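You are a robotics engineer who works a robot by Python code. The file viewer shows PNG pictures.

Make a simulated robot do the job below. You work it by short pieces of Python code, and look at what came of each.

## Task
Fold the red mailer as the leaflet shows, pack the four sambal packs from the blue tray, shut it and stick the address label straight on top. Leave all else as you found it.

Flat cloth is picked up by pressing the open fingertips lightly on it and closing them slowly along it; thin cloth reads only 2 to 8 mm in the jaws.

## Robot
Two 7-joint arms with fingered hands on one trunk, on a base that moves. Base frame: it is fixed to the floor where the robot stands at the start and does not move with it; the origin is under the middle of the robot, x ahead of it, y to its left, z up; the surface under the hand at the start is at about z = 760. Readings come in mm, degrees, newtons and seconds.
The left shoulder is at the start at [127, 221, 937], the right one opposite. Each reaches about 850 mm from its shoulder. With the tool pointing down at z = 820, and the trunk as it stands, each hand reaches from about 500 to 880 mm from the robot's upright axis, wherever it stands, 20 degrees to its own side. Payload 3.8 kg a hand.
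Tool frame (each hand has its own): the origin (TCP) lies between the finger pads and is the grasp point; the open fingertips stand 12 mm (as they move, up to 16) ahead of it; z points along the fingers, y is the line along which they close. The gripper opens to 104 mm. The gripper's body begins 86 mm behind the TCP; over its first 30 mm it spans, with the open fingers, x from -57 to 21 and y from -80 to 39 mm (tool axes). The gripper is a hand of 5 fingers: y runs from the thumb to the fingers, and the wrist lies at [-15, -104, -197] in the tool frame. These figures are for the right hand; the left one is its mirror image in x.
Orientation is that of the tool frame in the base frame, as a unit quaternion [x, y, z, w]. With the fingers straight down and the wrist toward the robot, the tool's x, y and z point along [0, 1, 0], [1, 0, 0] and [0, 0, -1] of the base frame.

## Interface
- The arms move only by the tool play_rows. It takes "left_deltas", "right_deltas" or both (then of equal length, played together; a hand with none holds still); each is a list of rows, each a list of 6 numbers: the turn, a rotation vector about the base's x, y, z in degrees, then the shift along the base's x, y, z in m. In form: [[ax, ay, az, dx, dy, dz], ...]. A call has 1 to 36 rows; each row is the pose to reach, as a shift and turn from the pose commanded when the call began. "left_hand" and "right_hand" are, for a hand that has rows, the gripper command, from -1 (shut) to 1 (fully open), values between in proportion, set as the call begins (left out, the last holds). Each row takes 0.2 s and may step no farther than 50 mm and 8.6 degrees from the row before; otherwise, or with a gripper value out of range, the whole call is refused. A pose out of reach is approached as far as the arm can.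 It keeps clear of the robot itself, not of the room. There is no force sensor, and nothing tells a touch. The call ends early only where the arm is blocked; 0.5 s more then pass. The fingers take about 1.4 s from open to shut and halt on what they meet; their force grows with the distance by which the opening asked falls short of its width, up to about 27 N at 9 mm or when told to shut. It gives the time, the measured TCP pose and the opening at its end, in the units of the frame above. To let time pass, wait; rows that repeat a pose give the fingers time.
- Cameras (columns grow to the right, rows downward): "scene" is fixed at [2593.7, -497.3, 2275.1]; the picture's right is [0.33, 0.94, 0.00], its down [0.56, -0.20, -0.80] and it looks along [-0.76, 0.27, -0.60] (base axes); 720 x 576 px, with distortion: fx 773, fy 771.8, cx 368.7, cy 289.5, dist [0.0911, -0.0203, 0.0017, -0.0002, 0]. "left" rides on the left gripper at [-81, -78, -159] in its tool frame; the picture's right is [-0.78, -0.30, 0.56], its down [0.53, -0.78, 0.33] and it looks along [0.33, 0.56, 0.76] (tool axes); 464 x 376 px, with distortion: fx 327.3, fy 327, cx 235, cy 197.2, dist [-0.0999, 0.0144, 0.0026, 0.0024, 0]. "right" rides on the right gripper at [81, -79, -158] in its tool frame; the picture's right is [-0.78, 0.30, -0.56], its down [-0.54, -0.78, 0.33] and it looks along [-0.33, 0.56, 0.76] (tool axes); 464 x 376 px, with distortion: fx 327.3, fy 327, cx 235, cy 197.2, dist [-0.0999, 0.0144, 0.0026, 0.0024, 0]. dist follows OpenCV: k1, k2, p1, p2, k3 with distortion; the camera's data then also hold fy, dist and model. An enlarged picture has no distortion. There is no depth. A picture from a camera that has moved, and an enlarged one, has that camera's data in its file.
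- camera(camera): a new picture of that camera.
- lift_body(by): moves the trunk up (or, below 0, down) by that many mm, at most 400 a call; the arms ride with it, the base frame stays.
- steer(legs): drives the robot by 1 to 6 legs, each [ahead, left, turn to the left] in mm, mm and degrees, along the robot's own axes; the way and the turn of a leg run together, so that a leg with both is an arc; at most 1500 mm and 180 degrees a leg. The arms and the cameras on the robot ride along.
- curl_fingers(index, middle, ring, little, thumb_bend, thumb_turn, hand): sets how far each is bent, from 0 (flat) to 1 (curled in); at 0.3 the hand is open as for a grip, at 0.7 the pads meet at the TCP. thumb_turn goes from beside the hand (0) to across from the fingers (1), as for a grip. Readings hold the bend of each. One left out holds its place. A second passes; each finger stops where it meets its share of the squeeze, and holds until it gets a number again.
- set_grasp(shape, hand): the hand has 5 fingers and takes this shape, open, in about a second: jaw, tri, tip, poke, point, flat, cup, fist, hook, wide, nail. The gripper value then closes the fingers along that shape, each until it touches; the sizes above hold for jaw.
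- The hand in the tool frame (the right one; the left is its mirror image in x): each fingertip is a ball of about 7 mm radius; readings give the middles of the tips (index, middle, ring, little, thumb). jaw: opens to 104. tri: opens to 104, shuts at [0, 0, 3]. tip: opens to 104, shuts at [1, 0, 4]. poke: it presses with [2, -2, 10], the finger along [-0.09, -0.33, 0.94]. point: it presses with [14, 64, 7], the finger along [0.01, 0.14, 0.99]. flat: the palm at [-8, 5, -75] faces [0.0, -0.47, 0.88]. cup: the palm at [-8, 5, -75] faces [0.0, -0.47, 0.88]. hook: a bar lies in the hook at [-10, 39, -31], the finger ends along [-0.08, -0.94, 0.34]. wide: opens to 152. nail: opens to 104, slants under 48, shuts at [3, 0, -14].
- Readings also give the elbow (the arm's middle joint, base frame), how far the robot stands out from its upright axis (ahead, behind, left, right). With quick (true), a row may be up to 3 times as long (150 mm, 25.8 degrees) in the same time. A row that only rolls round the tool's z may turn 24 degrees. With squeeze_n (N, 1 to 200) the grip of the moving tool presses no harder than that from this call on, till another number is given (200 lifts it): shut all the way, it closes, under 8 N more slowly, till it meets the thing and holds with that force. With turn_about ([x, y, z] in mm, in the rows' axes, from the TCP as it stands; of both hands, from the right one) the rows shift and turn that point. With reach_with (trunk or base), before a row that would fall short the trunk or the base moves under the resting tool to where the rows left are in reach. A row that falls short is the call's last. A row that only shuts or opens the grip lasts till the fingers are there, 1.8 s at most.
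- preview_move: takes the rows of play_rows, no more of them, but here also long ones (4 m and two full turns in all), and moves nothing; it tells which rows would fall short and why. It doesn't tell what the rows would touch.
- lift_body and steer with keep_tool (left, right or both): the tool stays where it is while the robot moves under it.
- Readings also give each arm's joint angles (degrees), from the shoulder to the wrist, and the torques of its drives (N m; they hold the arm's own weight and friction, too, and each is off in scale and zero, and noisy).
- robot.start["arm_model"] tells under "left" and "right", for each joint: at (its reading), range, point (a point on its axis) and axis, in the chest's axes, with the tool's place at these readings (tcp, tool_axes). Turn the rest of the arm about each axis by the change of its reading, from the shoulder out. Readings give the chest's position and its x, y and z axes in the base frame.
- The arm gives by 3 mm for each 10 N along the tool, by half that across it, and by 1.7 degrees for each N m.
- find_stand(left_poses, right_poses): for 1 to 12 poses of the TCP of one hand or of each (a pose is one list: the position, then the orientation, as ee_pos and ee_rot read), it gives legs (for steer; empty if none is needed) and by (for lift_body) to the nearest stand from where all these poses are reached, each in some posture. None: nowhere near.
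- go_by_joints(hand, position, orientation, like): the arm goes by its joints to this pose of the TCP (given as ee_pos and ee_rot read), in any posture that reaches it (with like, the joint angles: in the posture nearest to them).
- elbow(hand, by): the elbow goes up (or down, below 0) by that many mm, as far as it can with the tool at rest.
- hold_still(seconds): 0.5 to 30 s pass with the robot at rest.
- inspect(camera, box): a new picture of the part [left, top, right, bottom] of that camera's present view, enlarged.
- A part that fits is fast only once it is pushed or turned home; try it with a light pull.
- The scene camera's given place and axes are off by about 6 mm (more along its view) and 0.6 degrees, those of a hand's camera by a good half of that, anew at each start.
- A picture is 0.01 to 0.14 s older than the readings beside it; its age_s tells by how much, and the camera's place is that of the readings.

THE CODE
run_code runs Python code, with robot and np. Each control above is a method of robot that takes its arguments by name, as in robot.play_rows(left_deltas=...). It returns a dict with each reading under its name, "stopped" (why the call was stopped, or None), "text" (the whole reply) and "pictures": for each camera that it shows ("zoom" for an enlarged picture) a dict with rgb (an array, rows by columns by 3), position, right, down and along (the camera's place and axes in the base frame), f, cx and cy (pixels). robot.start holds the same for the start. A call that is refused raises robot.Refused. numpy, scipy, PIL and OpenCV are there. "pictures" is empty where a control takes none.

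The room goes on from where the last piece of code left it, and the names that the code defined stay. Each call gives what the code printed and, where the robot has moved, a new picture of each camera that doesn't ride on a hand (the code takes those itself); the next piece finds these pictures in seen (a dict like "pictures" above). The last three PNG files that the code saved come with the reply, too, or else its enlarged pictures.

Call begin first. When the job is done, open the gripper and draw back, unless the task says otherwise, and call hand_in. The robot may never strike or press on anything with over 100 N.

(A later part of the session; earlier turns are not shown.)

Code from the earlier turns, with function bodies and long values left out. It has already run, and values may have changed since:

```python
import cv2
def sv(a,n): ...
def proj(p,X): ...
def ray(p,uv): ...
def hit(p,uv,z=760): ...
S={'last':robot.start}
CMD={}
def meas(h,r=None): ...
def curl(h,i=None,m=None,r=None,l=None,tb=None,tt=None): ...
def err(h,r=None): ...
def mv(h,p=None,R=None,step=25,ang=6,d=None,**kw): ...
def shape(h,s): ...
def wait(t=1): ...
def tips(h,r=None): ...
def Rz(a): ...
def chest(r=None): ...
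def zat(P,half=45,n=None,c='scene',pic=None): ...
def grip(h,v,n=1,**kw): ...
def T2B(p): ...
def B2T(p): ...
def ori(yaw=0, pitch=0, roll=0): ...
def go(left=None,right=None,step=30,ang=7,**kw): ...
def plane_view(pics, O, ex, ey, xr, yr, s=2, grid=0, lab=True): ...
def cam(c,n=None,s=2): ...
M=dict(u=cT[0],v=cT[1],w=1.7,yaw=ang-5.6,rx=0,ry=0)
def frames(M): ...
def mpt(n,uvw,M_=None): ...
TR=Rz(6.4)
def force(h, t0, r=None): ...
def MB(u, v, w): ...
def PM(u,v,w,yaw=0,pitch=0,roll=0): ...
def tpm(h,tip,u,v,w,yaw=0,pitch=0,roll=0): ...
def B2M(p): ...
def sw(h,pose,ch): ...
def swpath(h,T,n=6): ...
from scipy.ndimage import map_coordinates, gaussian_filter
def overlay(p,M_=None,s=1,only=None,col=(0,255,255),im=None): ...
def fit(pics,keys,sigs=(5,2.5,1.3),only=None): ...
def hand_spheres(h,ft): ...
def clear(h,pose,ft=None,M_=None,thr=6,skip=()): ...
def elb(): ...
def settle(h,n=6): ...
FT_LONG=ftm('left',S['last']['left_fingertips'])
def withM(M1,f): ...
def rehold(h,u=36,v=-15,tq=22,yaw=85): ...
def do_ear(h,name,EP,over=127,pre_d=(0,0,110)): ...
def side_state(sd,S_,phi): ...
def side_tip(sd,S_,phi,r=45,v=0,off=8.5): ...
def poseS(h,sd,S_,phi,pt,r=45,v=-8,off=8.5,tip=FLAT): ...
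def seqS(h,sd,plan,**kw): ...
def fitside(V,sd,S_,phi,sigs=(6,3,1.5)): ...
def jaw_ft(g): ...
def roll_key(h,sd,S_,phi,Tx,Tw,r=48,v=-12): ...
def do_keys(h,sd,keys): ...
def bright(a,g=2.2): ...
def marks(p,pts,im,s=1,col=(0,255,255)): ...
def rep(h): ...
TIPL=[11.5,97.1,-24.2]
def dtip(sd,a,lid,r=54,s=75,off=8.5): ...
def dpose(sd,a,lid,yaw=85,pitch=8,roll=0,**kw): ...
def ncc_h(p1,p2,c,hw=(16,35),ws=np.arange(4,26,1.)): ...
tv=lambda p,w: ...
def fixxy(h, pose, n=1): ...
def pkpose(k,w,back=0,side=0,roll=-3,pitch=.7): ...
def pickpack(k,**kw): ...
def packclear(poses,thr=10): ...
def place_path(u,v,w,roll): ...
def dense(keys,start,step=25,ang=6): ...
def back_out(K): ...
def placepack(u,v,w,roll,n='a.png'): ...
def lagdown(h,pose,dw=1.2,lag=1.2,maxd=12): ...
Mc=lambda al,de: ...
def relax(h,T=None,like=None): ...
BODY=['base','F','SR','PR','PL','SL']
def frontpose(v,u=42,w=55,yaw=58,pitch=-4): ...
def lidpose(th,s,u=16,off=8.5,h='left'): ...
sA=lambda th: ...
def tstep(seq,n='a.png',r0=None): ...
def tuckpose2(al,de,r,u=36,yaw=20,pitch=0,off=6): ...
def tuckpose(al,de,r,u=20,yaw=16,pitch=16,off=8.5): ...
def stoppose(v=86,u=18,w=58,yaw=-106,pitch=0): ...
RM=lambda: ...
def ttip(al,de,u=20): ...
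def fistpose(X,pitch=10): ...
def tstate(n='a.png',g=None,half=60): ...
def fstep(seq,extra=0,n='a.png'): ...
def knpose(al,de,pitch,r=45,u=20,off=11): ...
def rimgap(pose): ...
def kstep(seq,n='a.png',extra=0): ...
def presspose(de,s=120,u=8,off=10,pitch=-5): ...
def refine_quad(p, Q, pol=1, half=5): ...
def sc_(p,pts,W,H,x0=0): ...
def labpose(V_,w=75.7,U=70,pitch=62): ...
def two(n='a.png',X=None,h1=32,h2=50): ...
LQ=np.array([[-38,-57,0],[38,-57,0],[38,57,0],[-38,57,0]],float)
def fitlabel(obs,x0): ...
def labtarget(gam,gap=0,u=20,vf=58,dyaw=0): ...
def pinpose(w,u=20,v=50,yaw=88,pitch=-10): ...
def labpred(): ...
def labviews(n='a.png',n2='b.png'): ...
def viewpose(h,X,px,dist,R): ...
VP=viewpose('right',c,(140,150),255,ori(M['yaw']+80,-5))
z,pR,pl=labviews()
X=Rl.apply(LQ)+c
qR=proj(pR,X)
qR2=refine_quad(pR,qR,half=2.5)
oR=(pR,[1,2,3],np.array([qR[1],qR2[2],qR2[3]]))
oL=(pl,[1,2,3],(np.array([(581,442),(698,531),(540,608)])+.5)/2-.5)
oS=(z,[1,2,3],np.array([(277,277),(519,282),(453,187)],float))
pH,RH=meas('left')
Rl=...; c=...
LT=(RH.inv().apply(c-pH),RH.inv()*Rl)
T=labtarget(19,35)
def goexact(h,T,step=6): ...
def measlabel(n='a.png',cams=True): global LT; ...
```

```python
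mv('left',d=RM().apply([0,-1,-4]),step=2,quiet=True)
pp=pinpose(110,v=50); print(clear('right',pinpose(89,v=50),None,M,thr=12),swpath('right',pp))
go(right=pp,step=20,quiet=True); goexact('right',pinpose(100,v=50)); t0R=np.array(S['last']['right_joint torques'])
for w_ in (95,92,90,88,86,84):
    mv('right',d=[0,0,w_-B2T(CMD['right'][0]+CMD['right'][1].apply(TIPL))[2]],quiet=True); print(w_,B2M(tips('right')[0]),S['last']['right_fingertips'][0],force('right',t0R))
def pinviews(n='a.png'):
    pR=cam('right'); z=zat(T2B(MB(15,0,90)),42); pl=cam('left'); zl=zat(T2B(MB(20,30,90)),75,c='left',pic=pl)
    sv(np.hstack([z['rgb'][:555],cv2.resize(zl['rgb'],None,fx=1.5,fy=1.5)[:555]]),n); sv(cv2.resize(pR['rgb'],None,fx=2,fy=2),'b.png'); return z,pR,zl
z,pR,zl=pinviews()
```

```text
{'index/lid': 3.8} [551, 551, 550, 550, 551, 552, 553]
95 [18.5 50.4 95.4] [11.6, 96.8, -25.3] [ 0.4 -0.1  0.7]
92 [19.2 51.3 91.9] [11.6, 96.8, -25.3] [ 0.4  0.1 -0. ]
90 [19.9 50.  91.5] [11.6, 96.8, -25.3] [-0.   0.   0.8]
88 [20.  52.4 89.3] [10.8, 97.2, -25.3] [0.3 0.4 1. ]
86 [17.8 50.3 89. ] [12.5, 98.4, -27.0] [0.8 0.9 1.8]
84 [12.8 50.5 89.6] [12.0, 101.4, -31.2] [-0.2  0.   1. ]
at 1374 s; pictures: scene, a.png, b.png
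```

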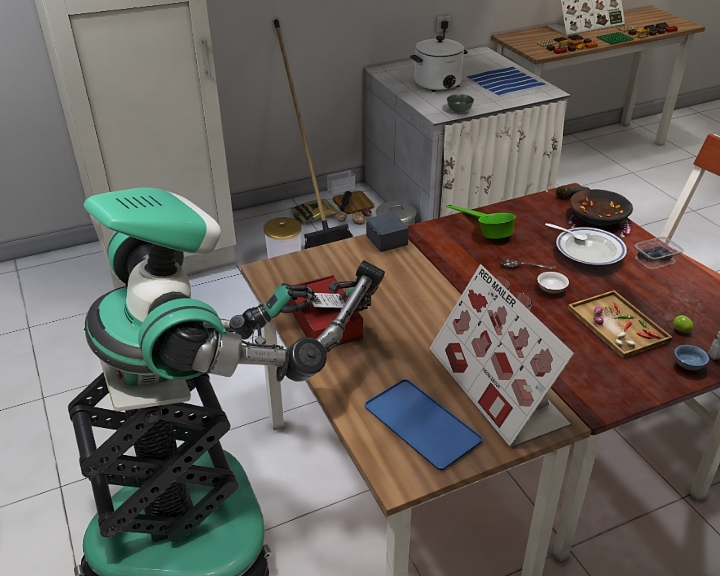

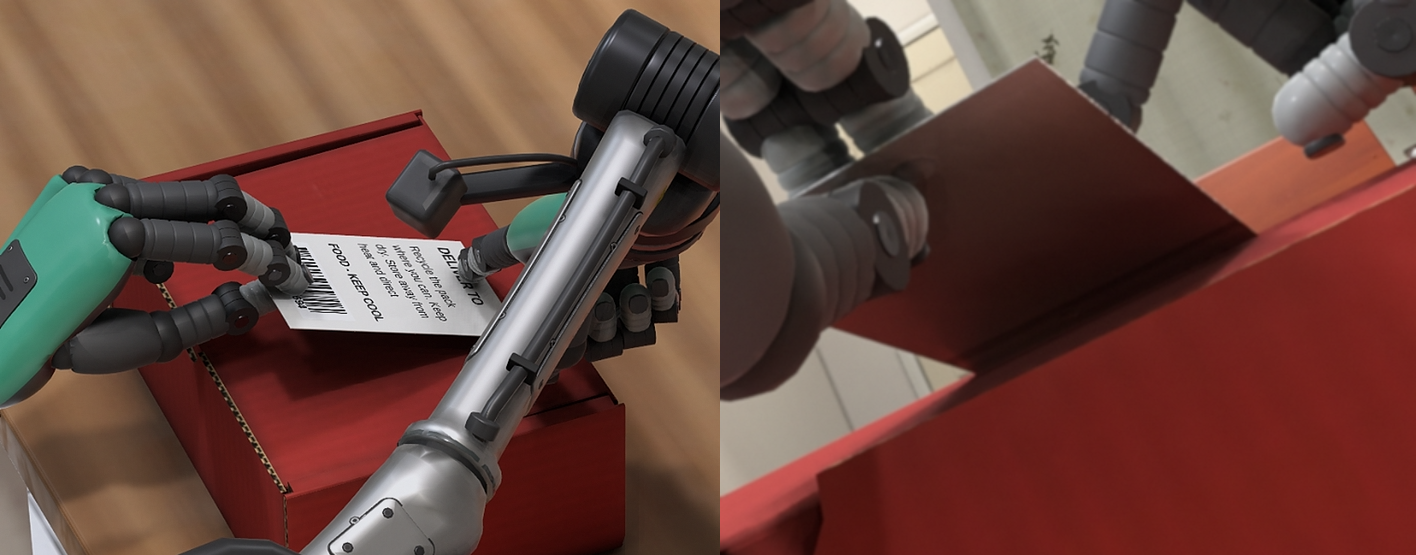

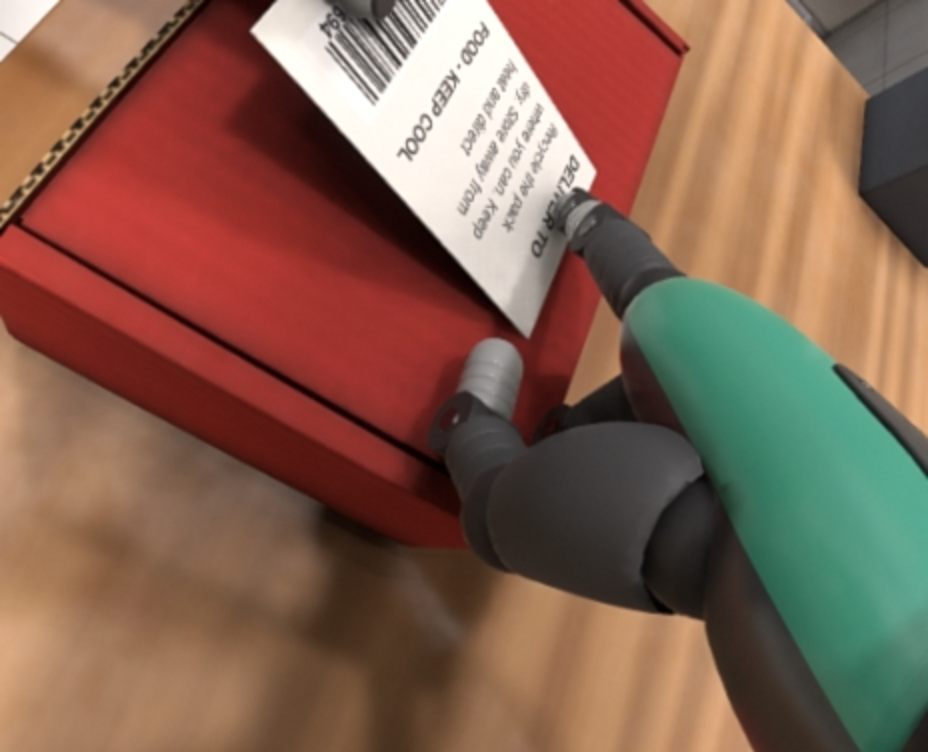

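```python
M_before=dict(M); fit([pR,z],['u','v','yaw'],sigs=(3,1.5,1.0))
qq=(np.array([(480,-20),(252,31),(528,337),(596,172)])+.5)/2-.5
c,Rl=labpred(); X=Rl.apply(LQ)+c
wl=mpt('lid',[20,154+19,-1])[2]
print('far',B2M(hit(pR,qq[2:],wl)).round(1).tolist(),'near right',B2M(hit(pR,qq[1:2],X[1,2])).round(1).tolist(),'pred',B2M(X).round(1).tolist())
sv(marks(pR,list(enumerate(X)),overlay(pR,s=2.5,only=BODY+['lid']),2.5),'a.png')
```

```text
{'u': 406.7, 'v': 140.1, 'yaw': -1.7}
far [[55.3, 57.8, 79.6], [-20.7, 58.4, 79.6]] near right [[54.8, -50.5, 117.5]] pred [[-19.0, -49.1, 117.8], [57.0, -48.8, 117.5], [56.5, 59.6, 82.2], [-19.5, 59.3, 82.6]]
at 1374 s; pictures: a.png
```

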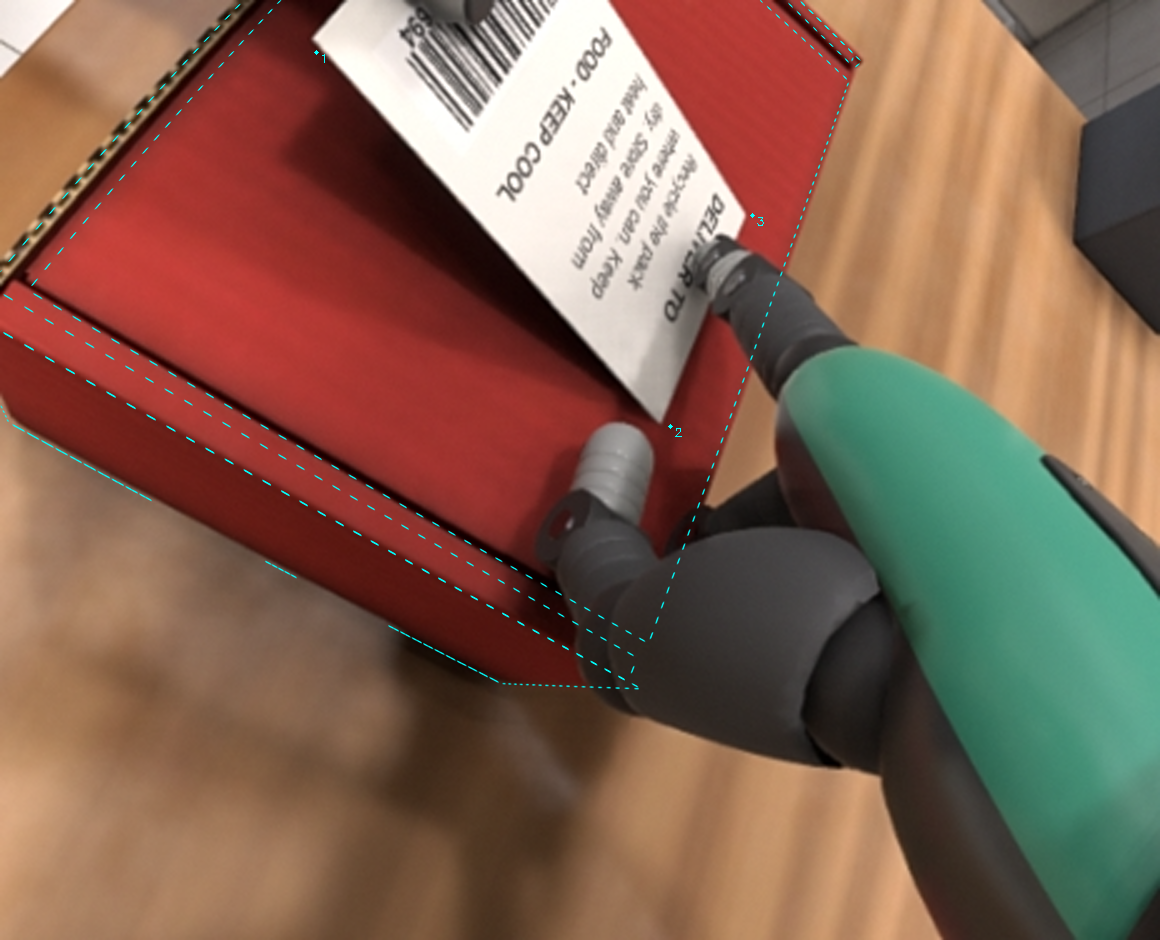

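```python
print(S['last']['left_bend']); curl('left',i=.55,m=.55); wait(.5); print(S['last']['left_fingertips'])
mv('left',d=RM().apply([0,-14,0]),step=3,quiet=True); z,pR,zl=pinviews('c.png')
mv('left',d=RM().apply([0,-24,2]),step=4,quiet=True); wait(.7); z,pR,zl=pinviews()
```

```text
[0.71, 0.7, 1.0, 1.0, 0.71, 1.0]
[[-10.1, 21.8, 3.5], [7.2, 22.1, 4.0], [24.7, -3.7, -65.2], [35.8, -5.2, -70.3], [0.6, -5.5, 2.9]]
at 1380 s; pictures: scene, c.png, a.png, b.png
```

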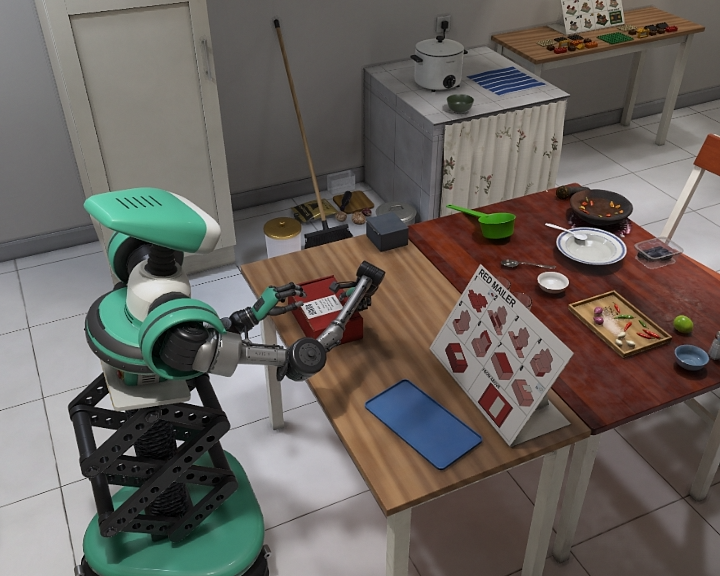

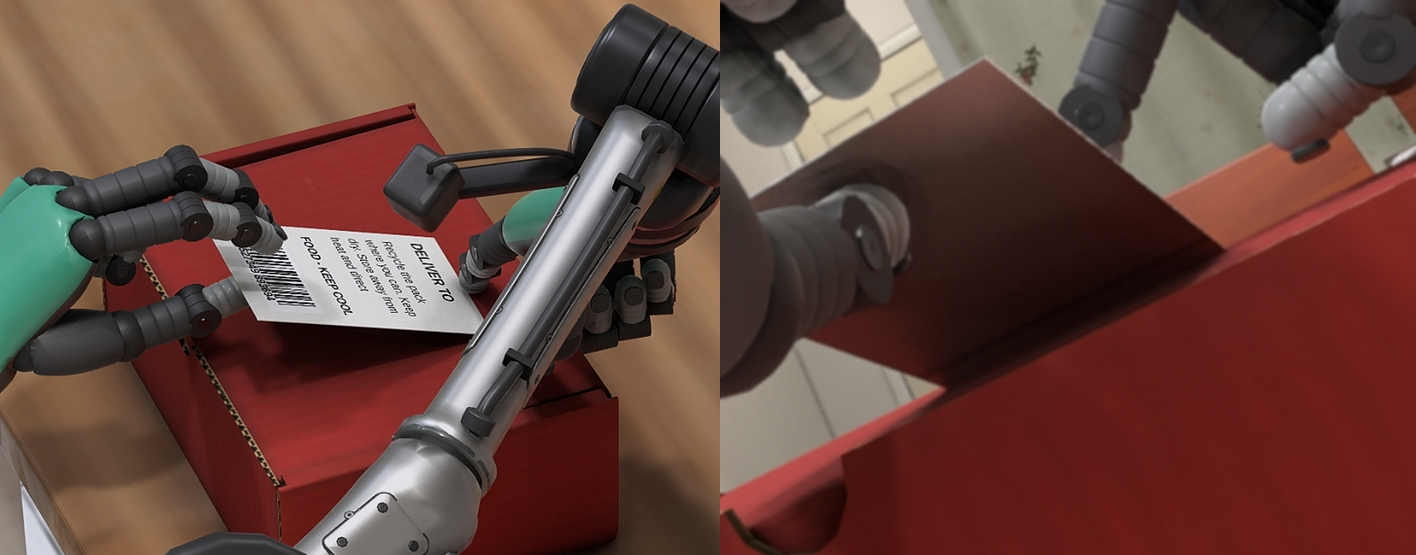

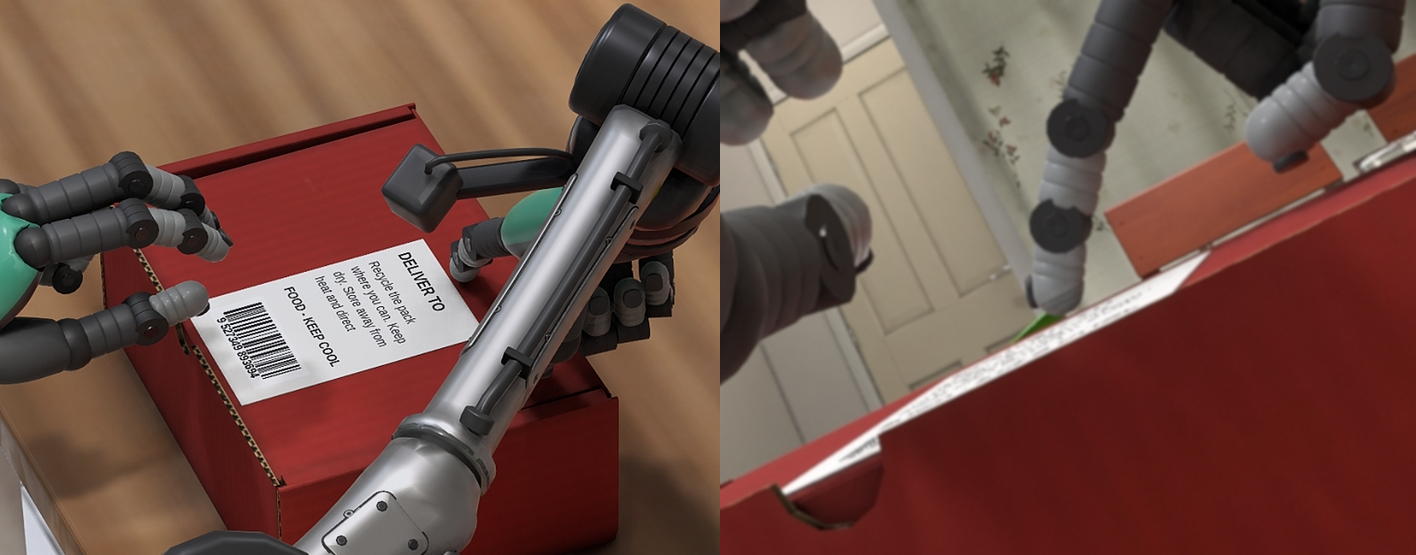

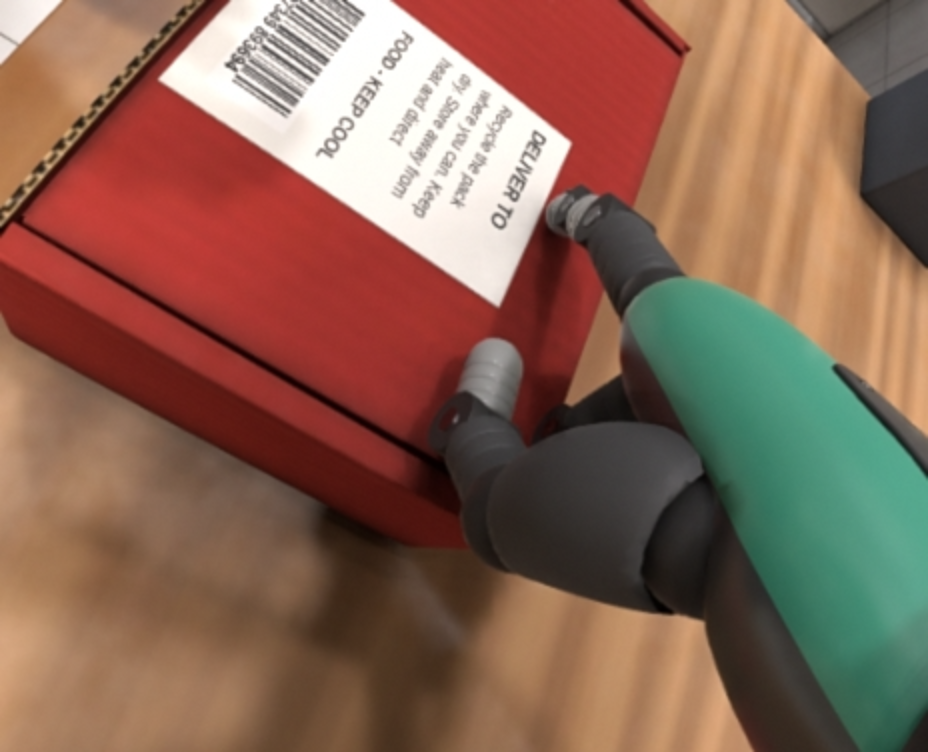

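```python
mv('right',d=[0,0,20],step=5,quiet=True); mv('left',d=RM().apply([0,-40,25]),quiet=True)
VP=viewpose('right',T2B(MB(15,0,78)),(150,150),290,ori(M['yaw']+80,-8)); print(B2M(VP[0]+VP[1].apply(TIPL)),sw('right',VP,chest()))
go(right=VP,step=20,quiet=True)
def measflat(guess,n='a.png'):
    pR=cam('right'); z=zat(T2B(MB(15,0,80)),42); zR=zat(T2B(MB(5,0,78)),135,c='right',pic=pR)
    fit([pR,zR,z],['u','v','yaw'],sigs=(2,1.0))
    R_,t_=frames(M)['lid']; n_=-R_[:,2]; O=mpt('lid',[0,230,-1.2])
    def onlid(p,uv):
        d=ray(p,uv); return p['position']+d*(((O-p['position'])@n_)/(d@n_))[:,None]
    X=np.array([T2B(MB(*(Rz(guess[2]).apply(q)[:2]+guess[:2]),78)) for q in LQ]); q=refine_quad(zR,proj(zR,X),half=9); q=refine_quad(zR,q,half=3)
    C=B2M(onlid(zR,q)); ax=(C[2]+C[3]-C[0]-C[1]); ang=np.degrees(np.arctan2(-ax[0],ax[1]))
    print('corners',C.round(1).tolist(),'centre',C.mean(0).round(1),'skew',round(float(ang),2))
    a=plane_view(zR,O,RM().apply([1,0,0]),-R_[:,1]*1.0,(-135,135),(-95,95),3,20); sv(np.hstack([a[:570],z['rgb'][:570,40:700]]),n); return np.r_[C.mean(0)[:2],ang]
LB=measflat(np.array([18,-12,0.]))
```

```text
[  3.4  54.6 182.7] 536.1673446219766
{'u': 405.6, 'v': 141.3, 'yaw': -1.5}
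corners [[-22.6, -70.9, 75.9], [54.1, -71.5, 75.8], [54.8, 43.5, 79.4], [-21.9, 43.9, 79.4]] centre [ 16.1 -13.8  77.6] skew -0.36
at 1384 s; pictures: scene, a.png
```

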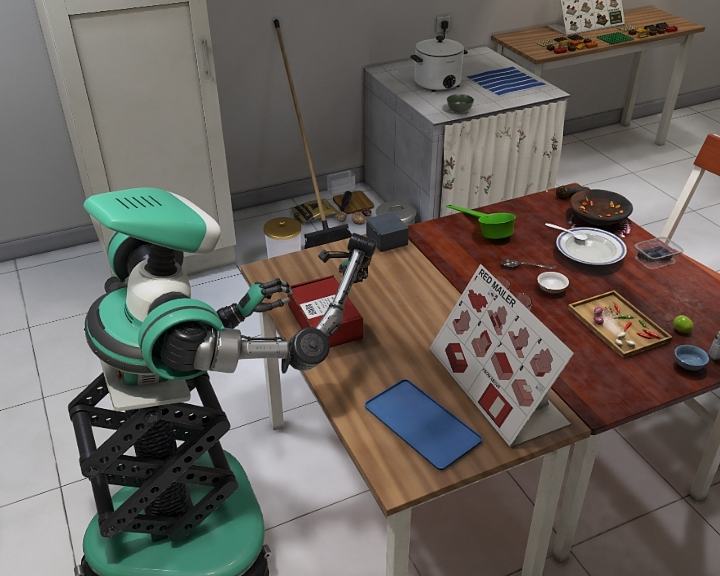

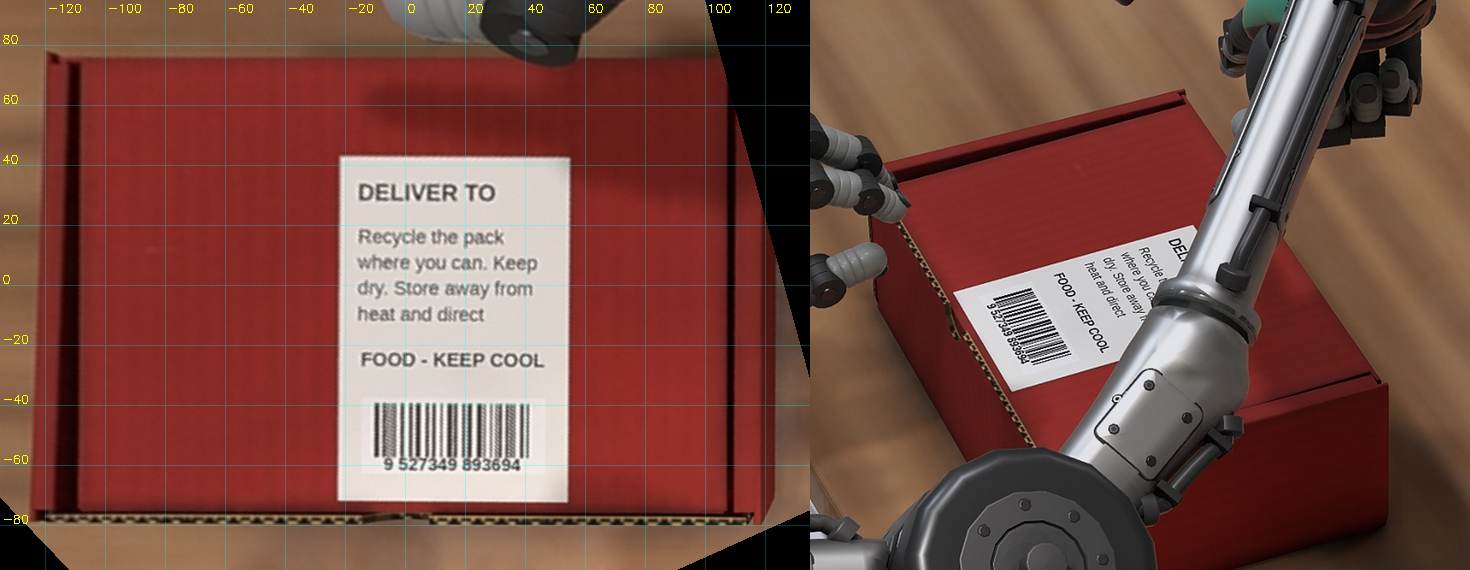

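```python
def tipM(): return B2M(tips('right')[0])
def surf(v): return B2T(mpt('lid',[0,154+76.5-v,-1.2]))[2]
def lighttouch(u,v,over=0.8):
    w0=surf(v)+7.3
    go(right=pinpose(w0+25,u=u,v=v,pitch=-12),step=20,quiet=True); goexact('right',pinpose(w0+5,u=u,v=v,pitch=-12),step=8)
    t0=np.array(S['last']['right_joint torques']); 
    for k in range(10):
        w_=B2M(meas('right')[0]+meas('right')[1].apply(TIPL))[2]
        print(round(w_-w0,1),tipM(),S['last']['right_fingertips'][0],force('right',t0))
        if w_<w0-over+0.4: break
        mv('right',d=[0,0,-min(2,max(.7,w_-w0+over))],quiet=True)
    return t0
t0=lighttouch(LB[0],LB[1]); pa=cam('right')
mv('right',d=RM().apply([1.5,6,0.2]),step=2,quiet=True); pb=cam('right'); print(tipM(),force('right',t0))
def lidview(p,s=2.4):
    R_,t_=frames(M)['lid']; return plane_view(p,mpt('lid',[0,230,-1.2]),RM().apply([1,0,0]),-R_[:,1]*1.0,(-135,135),(-95,95),s,20)
sv(np.hstack([lidview(pa),lidview(pb)]),'a.png')
```

```text
3.5 [ 18.4 -13.9  89.1] [11.3, 95.7, -24.6] [0. 0. 0.]
2.3 [ 17.6 -13.2  87.9] [11.3, 95.7, -24.6] [ 0.4 -0.2  0.6]
0.0 [ 17.6 -14.3  85.6] [11.3, 95.7, -24.6] [ 0.6 -0.4  1.1]
-0.5 [ 17.7 -14.   85.1] [11.3, 95.7, -24.6] [ 0.8 -0.5  1.5]
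[20.2 -7.  86.4] [ 0.1  0.1 -0.2]
at 1390 s; pictures: scene, a.png
```

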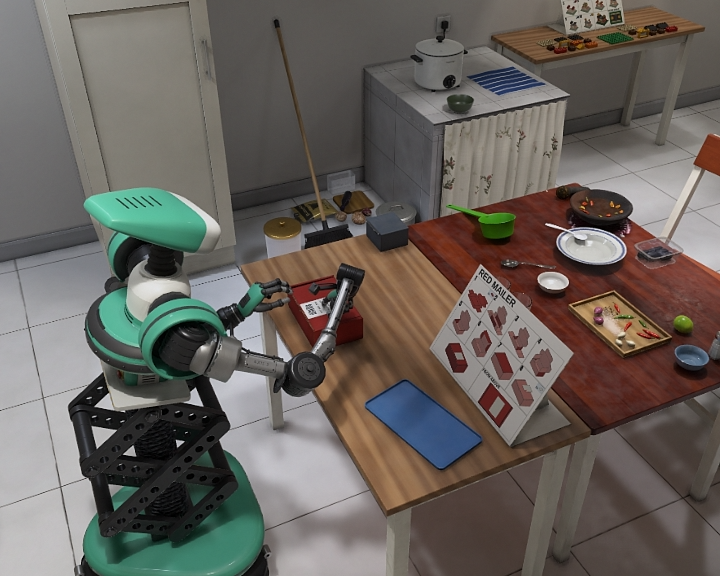

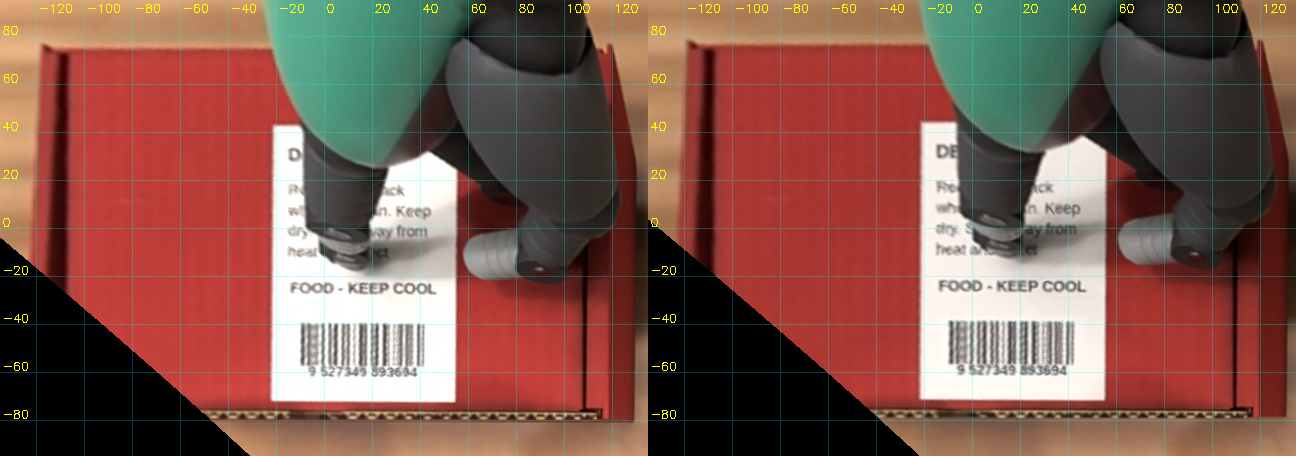

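```python
def labedge(p):
    # near edge of the label and top of the front wall, along v, in the rectified lid view
    a=lidview(p,4).astype(float); col=a[:,int((135+22)*4):int((135+48)*4)].min(2).mean(1); vs=95-np.arange(len(col))/4
    g=np.gradient(gaussian_filter(col,1.5)); m=(vs<-45)&(vs>-75); return float(vs[m][np.argmin(g[m])])
def gapview(n='b.png'):
    pl=cam('left'); zl=zat(tips('right')[0],30,c='left',pic=pl); sv(cv2.resize(zl['rgb'],None,fx=1.5,fy=1.5),n)
print(labedge(pa),labedge(pb)); gapview('c.png')
for k in range(3):
    mv('right',d=[0,0,-1.0],quiet=True); a=tipM(); mv('right',d=RM().apply([0,3,0]),step=1.5,quiet=True); p=cam('right')
    print(a,tipM(),S['last']['right_fingertips'][0],force('right',t0),'edge',labedge(p))
    if labedge(p)>labedge(pb)+1.6: break
gapview(); sv(lidview(p),'a.png')
```

```text
-72.25 -71.5
[18.9 -8.2 84.8] [17.5 -5.2 84.9] [10.7, 98.1, -25.9] [-0.2 -0.3  1. ] edge -71.75
[18.1 -5.3 84.5] [18.8  0.1 84.9] [9.2, 96.7, -25.9] [-0.4 -1.   1.9] edge -72.75
[14.4 -7.6 85.8] [17.9  5.3 84.9] [6.3, 96.0, -24.0] [-1.6 -1.2  4.3] edge -72.0
at 1395 s; pictures: scene, c.png, b.png, a.png
```

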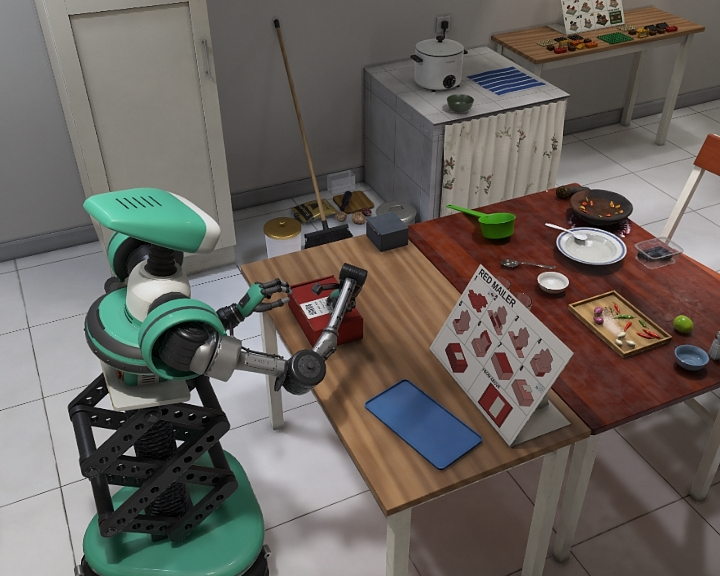

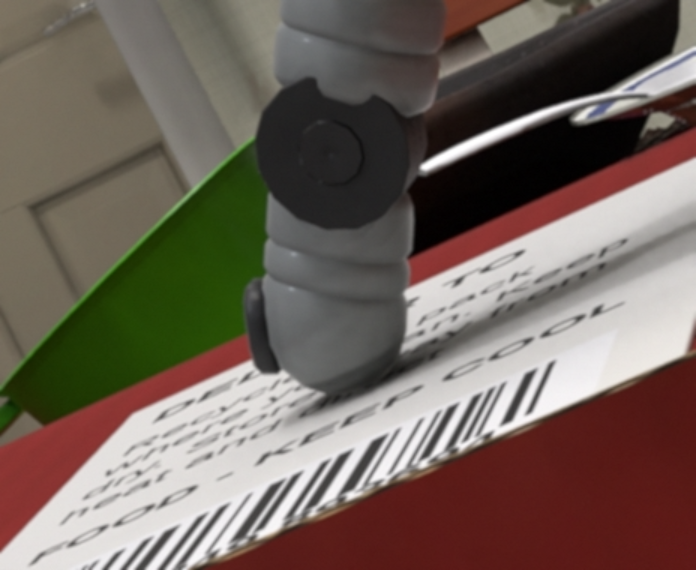

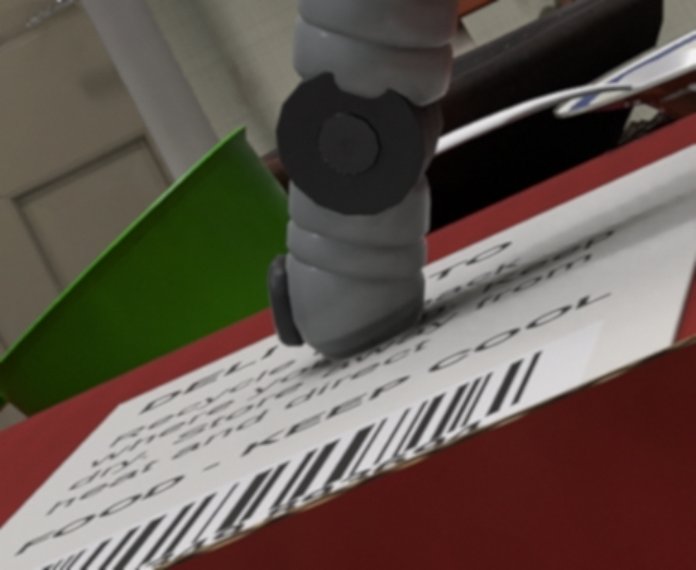

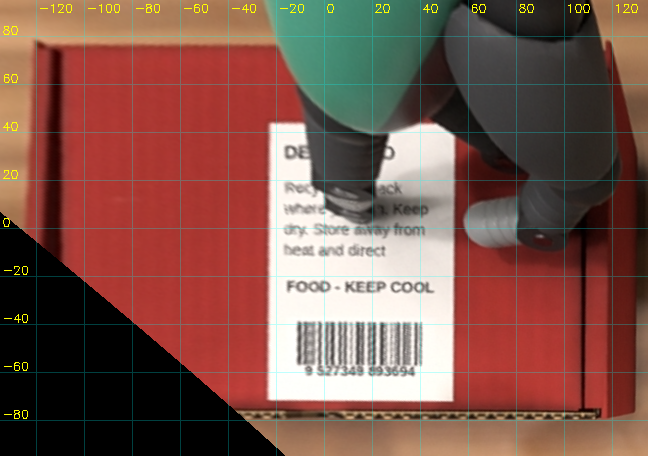

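```python
mv('right',d=[0,0,25],step=5,quiet=True)
go(right=PM(-10,-14,125,90,0),step=15,quiet=True)
shape('right','nail'); grip('right',-0.3,1,squeeze_n=200); wait(1); print(S['last']['right_fingertips'],S['last']['right_gripper_width'])
go(right=PM(-10,-14,100,90,0),step=10,quiet=True)
pl=cam('left'); X=tips('right')[[0,4]].mean(0); zl=zat(X,60,c='left',pic=pl)
a=plane_view(zl,T2B(MB(0,B2M(X)[1],0)),RM().apply([1,0,0]),[0,0,1],(-70,50),(70,150),8,10); sv(a,'a.png'); print(B2M(tips('right')))
```

```text
[[1.8, 24.2, -14.2], [-8.6, -3.7, -47.5], [-25.1, -7.5, -56.0], [-37.2, -8.2, -61.6], [1.8, -25.8, -15.4]] 35.6
[[-34.8 -15.7 112.7]
 [ -6.9  -5.4 146. ]
 [ -3.1  11.  154.6]
 [ -2.3  23.1 160.2]
 [ 15.2 -15.8 113.9]]
at 1403 s; pictures: scene, a.png
```

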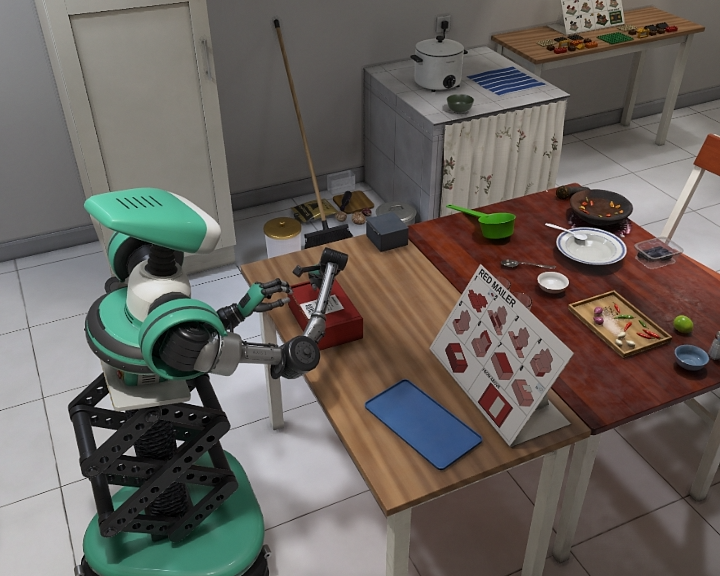

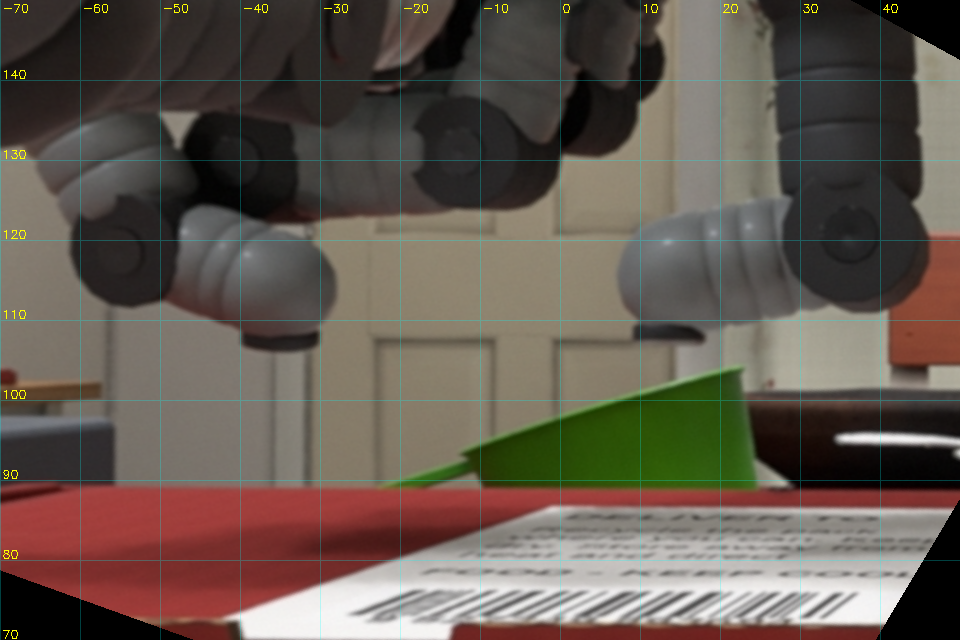

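```python
mv('right',d=[0,0,15],quiet=True); curl('right',tb=0.1,tt=0.2); settle('right')
NT=np.array(S['last']['right_fingertips'][0])
def nailpose(u,v,w,yaw=90,pitch=2): return tpm('right',NT,u,v,w,yaw,pitch)
print(clear('right',nailpose(-32,-14,85),None,M,thr=8))
V=[cam('right'),zat(T2B(MB(15,0,80)),42)]; fit(V,['u','v','yaw'],sigs=(2,1.0))
goexact('right',nailpose(-32,-14,90),step=8); t0=np.array(S['last']['right_joint torques'])
def sideview(c=(-50,10)):
    pl=cam('left'); X=tips('right')[0]; zl=zat(X,32,c='left',pic=pl)
    return plane_view(zl,T2B(MB(0,B2M(X)[1],0)),RM().apply([1,0,0]),[0,0,1],c,(68,104),11,10)
a0=sideview(); print(tipM())
for k in range(4):
    mv('right',d=[0,0,-1.6],quiet=True); print(tipM(),err('right')[0],S['last']['right_fingertips'][0],force('right',t0))
a1=sideview(); sv(np.hstack([a0,a1]),'a.png')
```

```text
right [0.68, 0.93, 0.95, 0.96, 0.14, 0.19] [[1.8, 24.2, -14.2], [-8.6, -3.7, -47.5], [-25.1, -7.5, -56.0], [-37.2, -8.2, -61.6], [99.4, -54.3, -60.5]]
{'index/lid': 0.6}
{'u': 407.0, 'v': 140.2, 'yaw': -1.6}
[-32.4 -13.8  89.4]
[-31.8 -13.1  87.8] [ 0.1  0.9 -0.7] [1.8, 24.2, -14.2] [ 0.5 -0.1  0.5]
[-32.4 -13.3  86.4] [-0.5  0.6 -0.5] [1.8, 24.2, -14.2] [-0.   0.1  0.1]
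[-32.3 -13.9  85.3] [-0.4  0.   0.1] [1.8, 24.2, -14.2] [-0.1 -0.3  2.1]
[-32.3 -14.3  85.8] [-0.8  0.1  1.3] [2.3, 23.8, -15.1] [ 0.1 -0.1  4.6]
at 1414 s; pictures: scene, a.png
```

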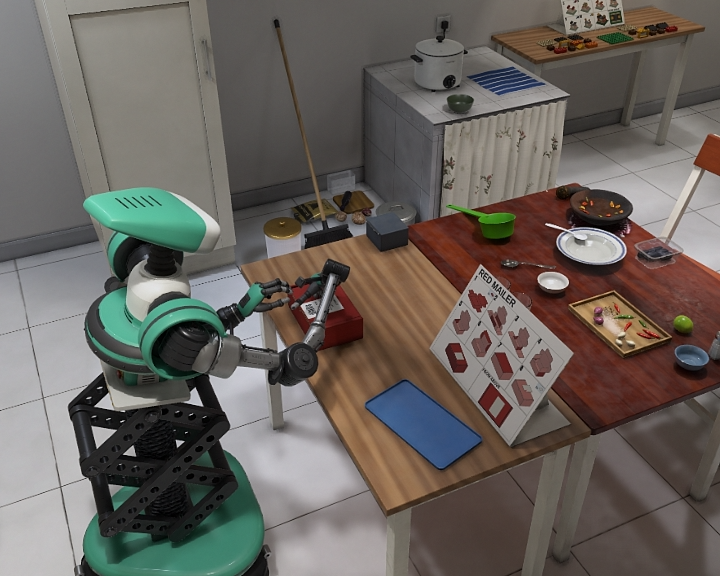

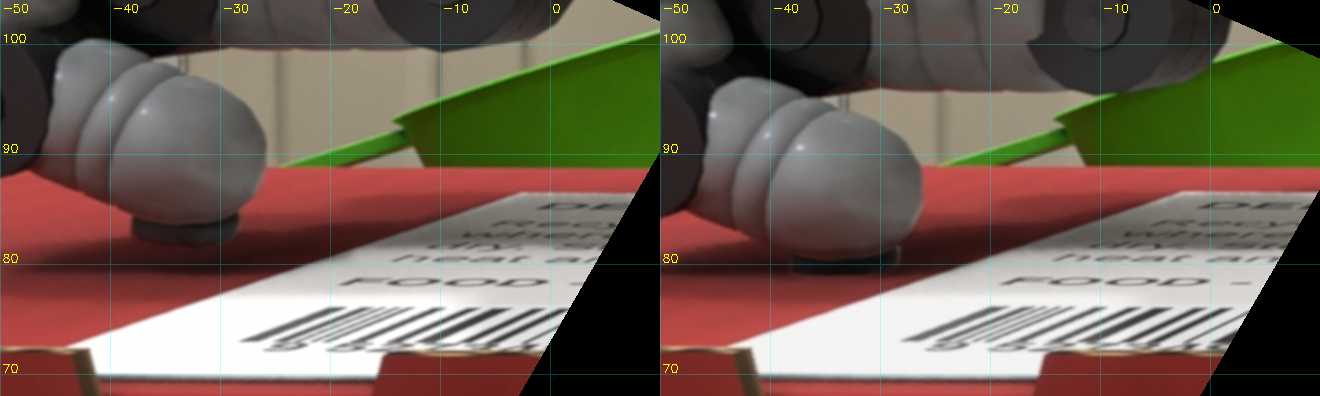

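```python
mv('right',d=[0,0,0.8],quiet=True); ims=[]
def sideview(c=(-50,10)):
    pl=cam('left'); zl=zat(T2B(MB(-22,-14,84)),32,c='left',pic=pl)
    return plane_view(zl,T2B(MB(0,-14,0)),RM().apply([1,0,0]),[0,0,1],c,(68,98),11,10)
ims.append(sideview())
for k in range(3):
    mv('right',d=RM().apply([3.3,0,0]),step=1.1,quiet=True); print(tipM(),err('right')[0],force('right',t0)); ims.append(sideview())
sv(np.vstack([np.hstack(ims[:2]),np.hstack(ims[2:])]),'a.png')
```

```text
[-30.1 -13.9  84. ] [-1.  -0.6  0.1] [-2.  -0.3  2.5]
[-27.1 -14.2  84.8] [ 0.3 -0.6  1.2] [-1.7  0.3  3.1]
[-26.7 -13.4  85.5] [-2.7 -0.   1.9] [-2.6  0.7  2.8]
at 1417 s; pictures: scene, a.png
```

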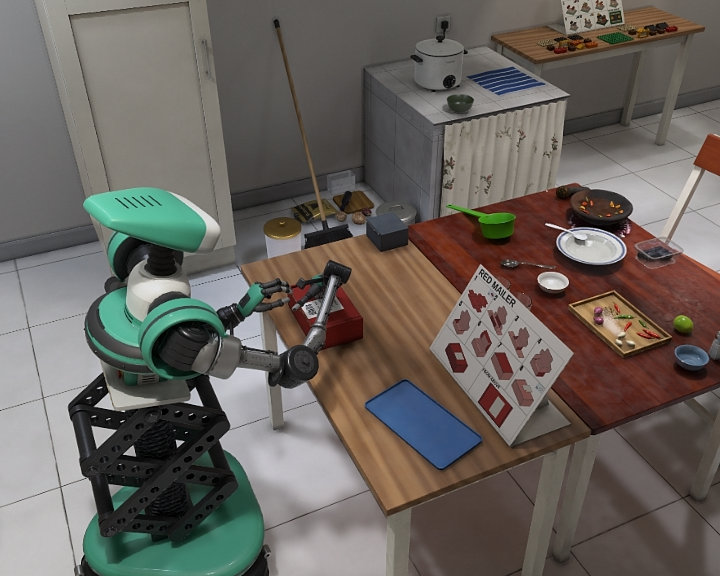

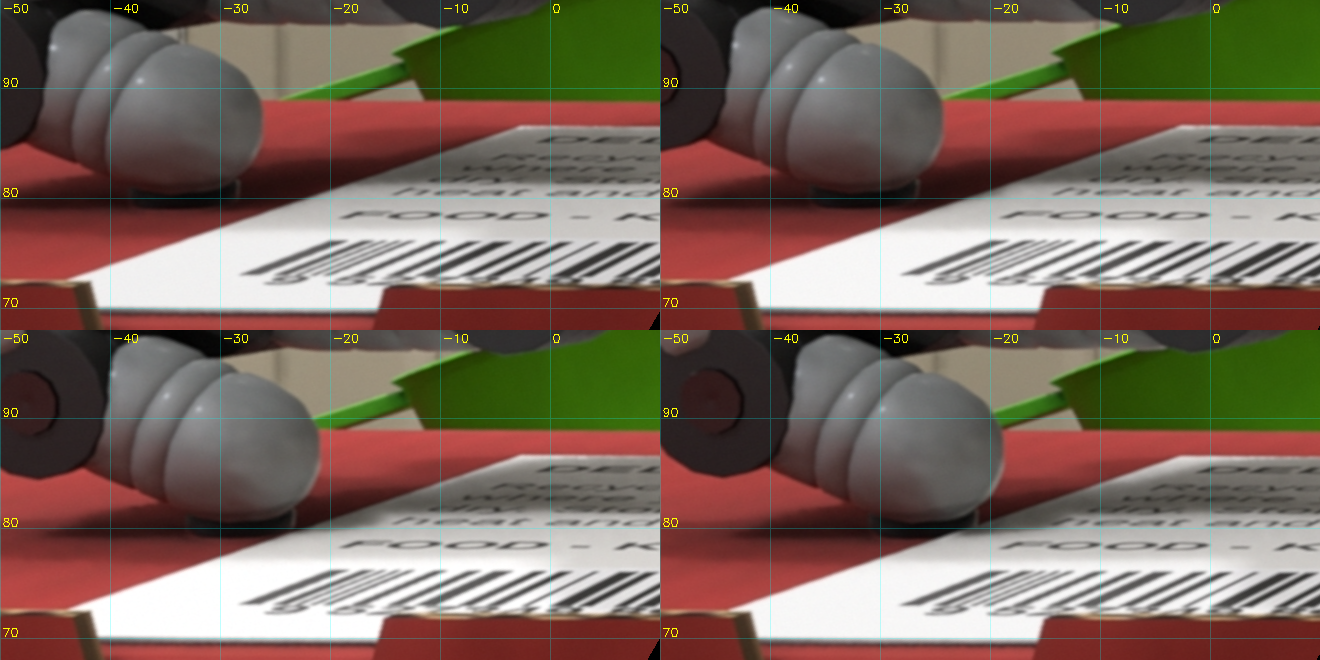

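```python
mv('right',d=RM().apply([-3,0,2]),step=5)
mv('right',d=[0,0,50],step=12)
print(B2M(tips('left')).round(0)); print(B2M(tips('right')).round(0))
print(B2M(meas('left')[0]),B2M(meas('right')[0]))
print(S['last']['text'][:1500])
```

```text
right [787.5 -26.6 829.6] err [ 0.4  0.7 -1.8] [-0.1 -0.1  0. ] q [ 69.  10. -54.  78.  73. -76. -37.]
right [787.1 -27.  880.5] err [-0.   0.3 -0.9] [-0.1 -0.1  0. ] q [ 73.   9. -52.  79.  75. -80. -33.]
[[  23. -111.  167.]
 [   5. -109.  168.]
 [ -10. -184.  157.]
 [ -21. -189.  157.]
 [  17. -120.  138.]]
[[ -26.  -14.  135.]
 [   4.   -3.  168.]
 [   8.   13.  176.]
 [   9.   25.  182.]
 [  56. -111.  181.]]
[  17.1 -120.5  143.7] [ -1.4 -11.9 120.5]
time_s: 1418.6
left_ee_pos: [814.7, -133.7, 903.7]
left_ee_rot: [-0.032, 0.796, 0.604, -0.007]
left_gripper_width: 16.8
left_shape: fingers
left_bend: [0.55, 0.55, 1.0, 1.0, 0.75, 1.0]
left_fingertips: [[-6.3, 25.0, 3.5], [11.3, 26.4, 4.2], [24.7, -3.7, -65.2], [35.8, -5.2, -70.3], [0.4, -5.3, 2.2]]
left_joint angles: [-11.5, 30.8, -40.0, 135.0, -106.6, -47.8, 101.7]
left_joint torques: [1.44, 1.6, 0.35, 10.04, -0.97, -0.26, -0.09]
left_elbow: [593.4, -593.1, 844.1]
right_ee_pos: [787.1, -27.0, 880.5]
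right_ee_rot: [0.736, -0.676, -0.011, 0.013]
right_gripper_width: 120.2
right_shape: fingers
right_bend: [0.67, 0.93, 0.95, 0.96, 0.1, 0.19]
right_fingertips: [[1.9, 25.3, -13.6], [-8.6, -3.7, -47.5], [-25.1, -7.5, -56.0], [-37.2, -8.2, -61.6], [99.5, -55.6, -62.3]]
right_joint angles: [73.1, 9.0, -51.7, 79.3, 74.7, -80.3, -33.3]
right_joint torques: [16.17, -3.9, 7.09, 3.17, 0.63, 0.5, -0.04]
right_elbow: [1148.3, -183.7, 963.1]
right joints allow a turn about the tool's z of: [170.0, -60.0]
trunk travel left (down, up): [-173.0, 284.0]
robot x, y, heading: [946.3, -541.8, 96.3]
stands out: [593.0, 392.0, 421.0, 320.0]
chest position: [939.8, -512.3, 1097.7]
chest axes: [[-0.1063, 0.9722, -0.2086], [-0.9941, -0.1087, 0.0], [-0.0227, 0.2074, 0.978]]
at 1419 s; pictures: scene
```

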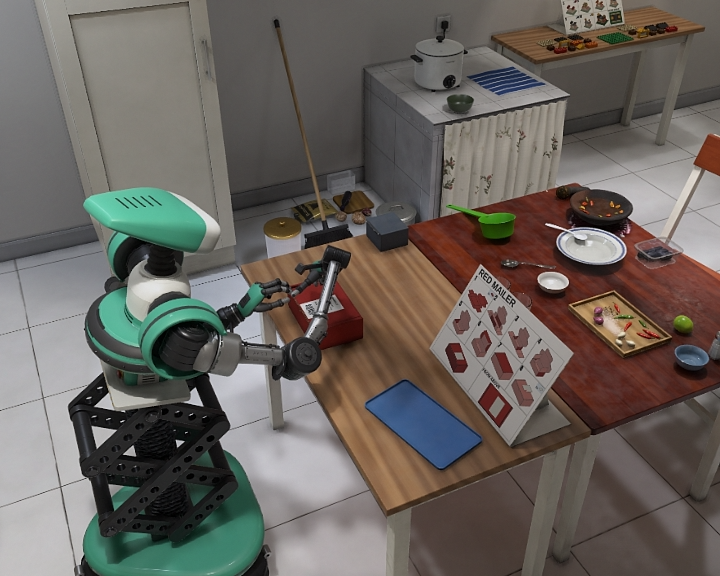

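```python
d=RM().apply([-30,-60,20])
rows=dense if False else None
T=(CMD['left'][0]+d,CMD['left'][1])
z=robot.inspect(camera='scene',box=[425,260,585,450])['pictures']['zoom']
from PIL import Image
Image.fromarray(z['rgb']).save('leaf.png')
```

```text
at 1419 s; pictures: leaf.png
```

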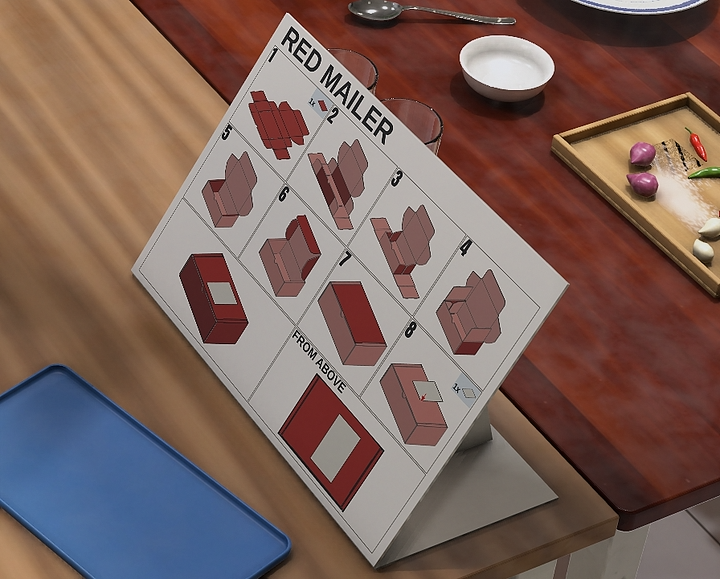

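```python
r=S['last']; ch=(np.array(r['chest position']),np.array(r['chest axes']).T)
for dd in ([0,0,0],[-100,0,40],[-150,0,60],[-150,-30,60],[-200,0,80]):
    T=(CMD['left'][0]+RM().apply(dd),CMD['left'][1]); print(dd,round(sw('left',T,ch)),clear('left',T))
T=(CMD['left'][0]+RM().apply([-160,0,60]),CMD['left'][1])
go(left=T,step=20); elb()
print(B2M(tips('left')).round(0))
```

```text
[0, 0, 0] 296 {}
[-100, 0, 40] 241 {}
[-150, 0, 60] 228 {}
[-150, -30, 60] 211 {}
[-200, 0, 80] 227 {}
Traceback (most recent call last):
  File "code206", line 5, in <module>
    go(left=T,step=20); elb()
    ~~^^^^^^^^^^^^^^^^
  File "code15", line 12, in go
    return play(**{k:interp(CMD[k],T[k],n=n) for k in T},**kw)
  File "code12", line 7, in play
    a={k+'_deltas':rows(k,P[k][i:i+36]) for k in P}
                   ~~~~^^^^^^^^^^^^^^^^
TypeError: 'NoneType' object is not callable
at 1419 s; pictures: none, as the robot has not moved
```

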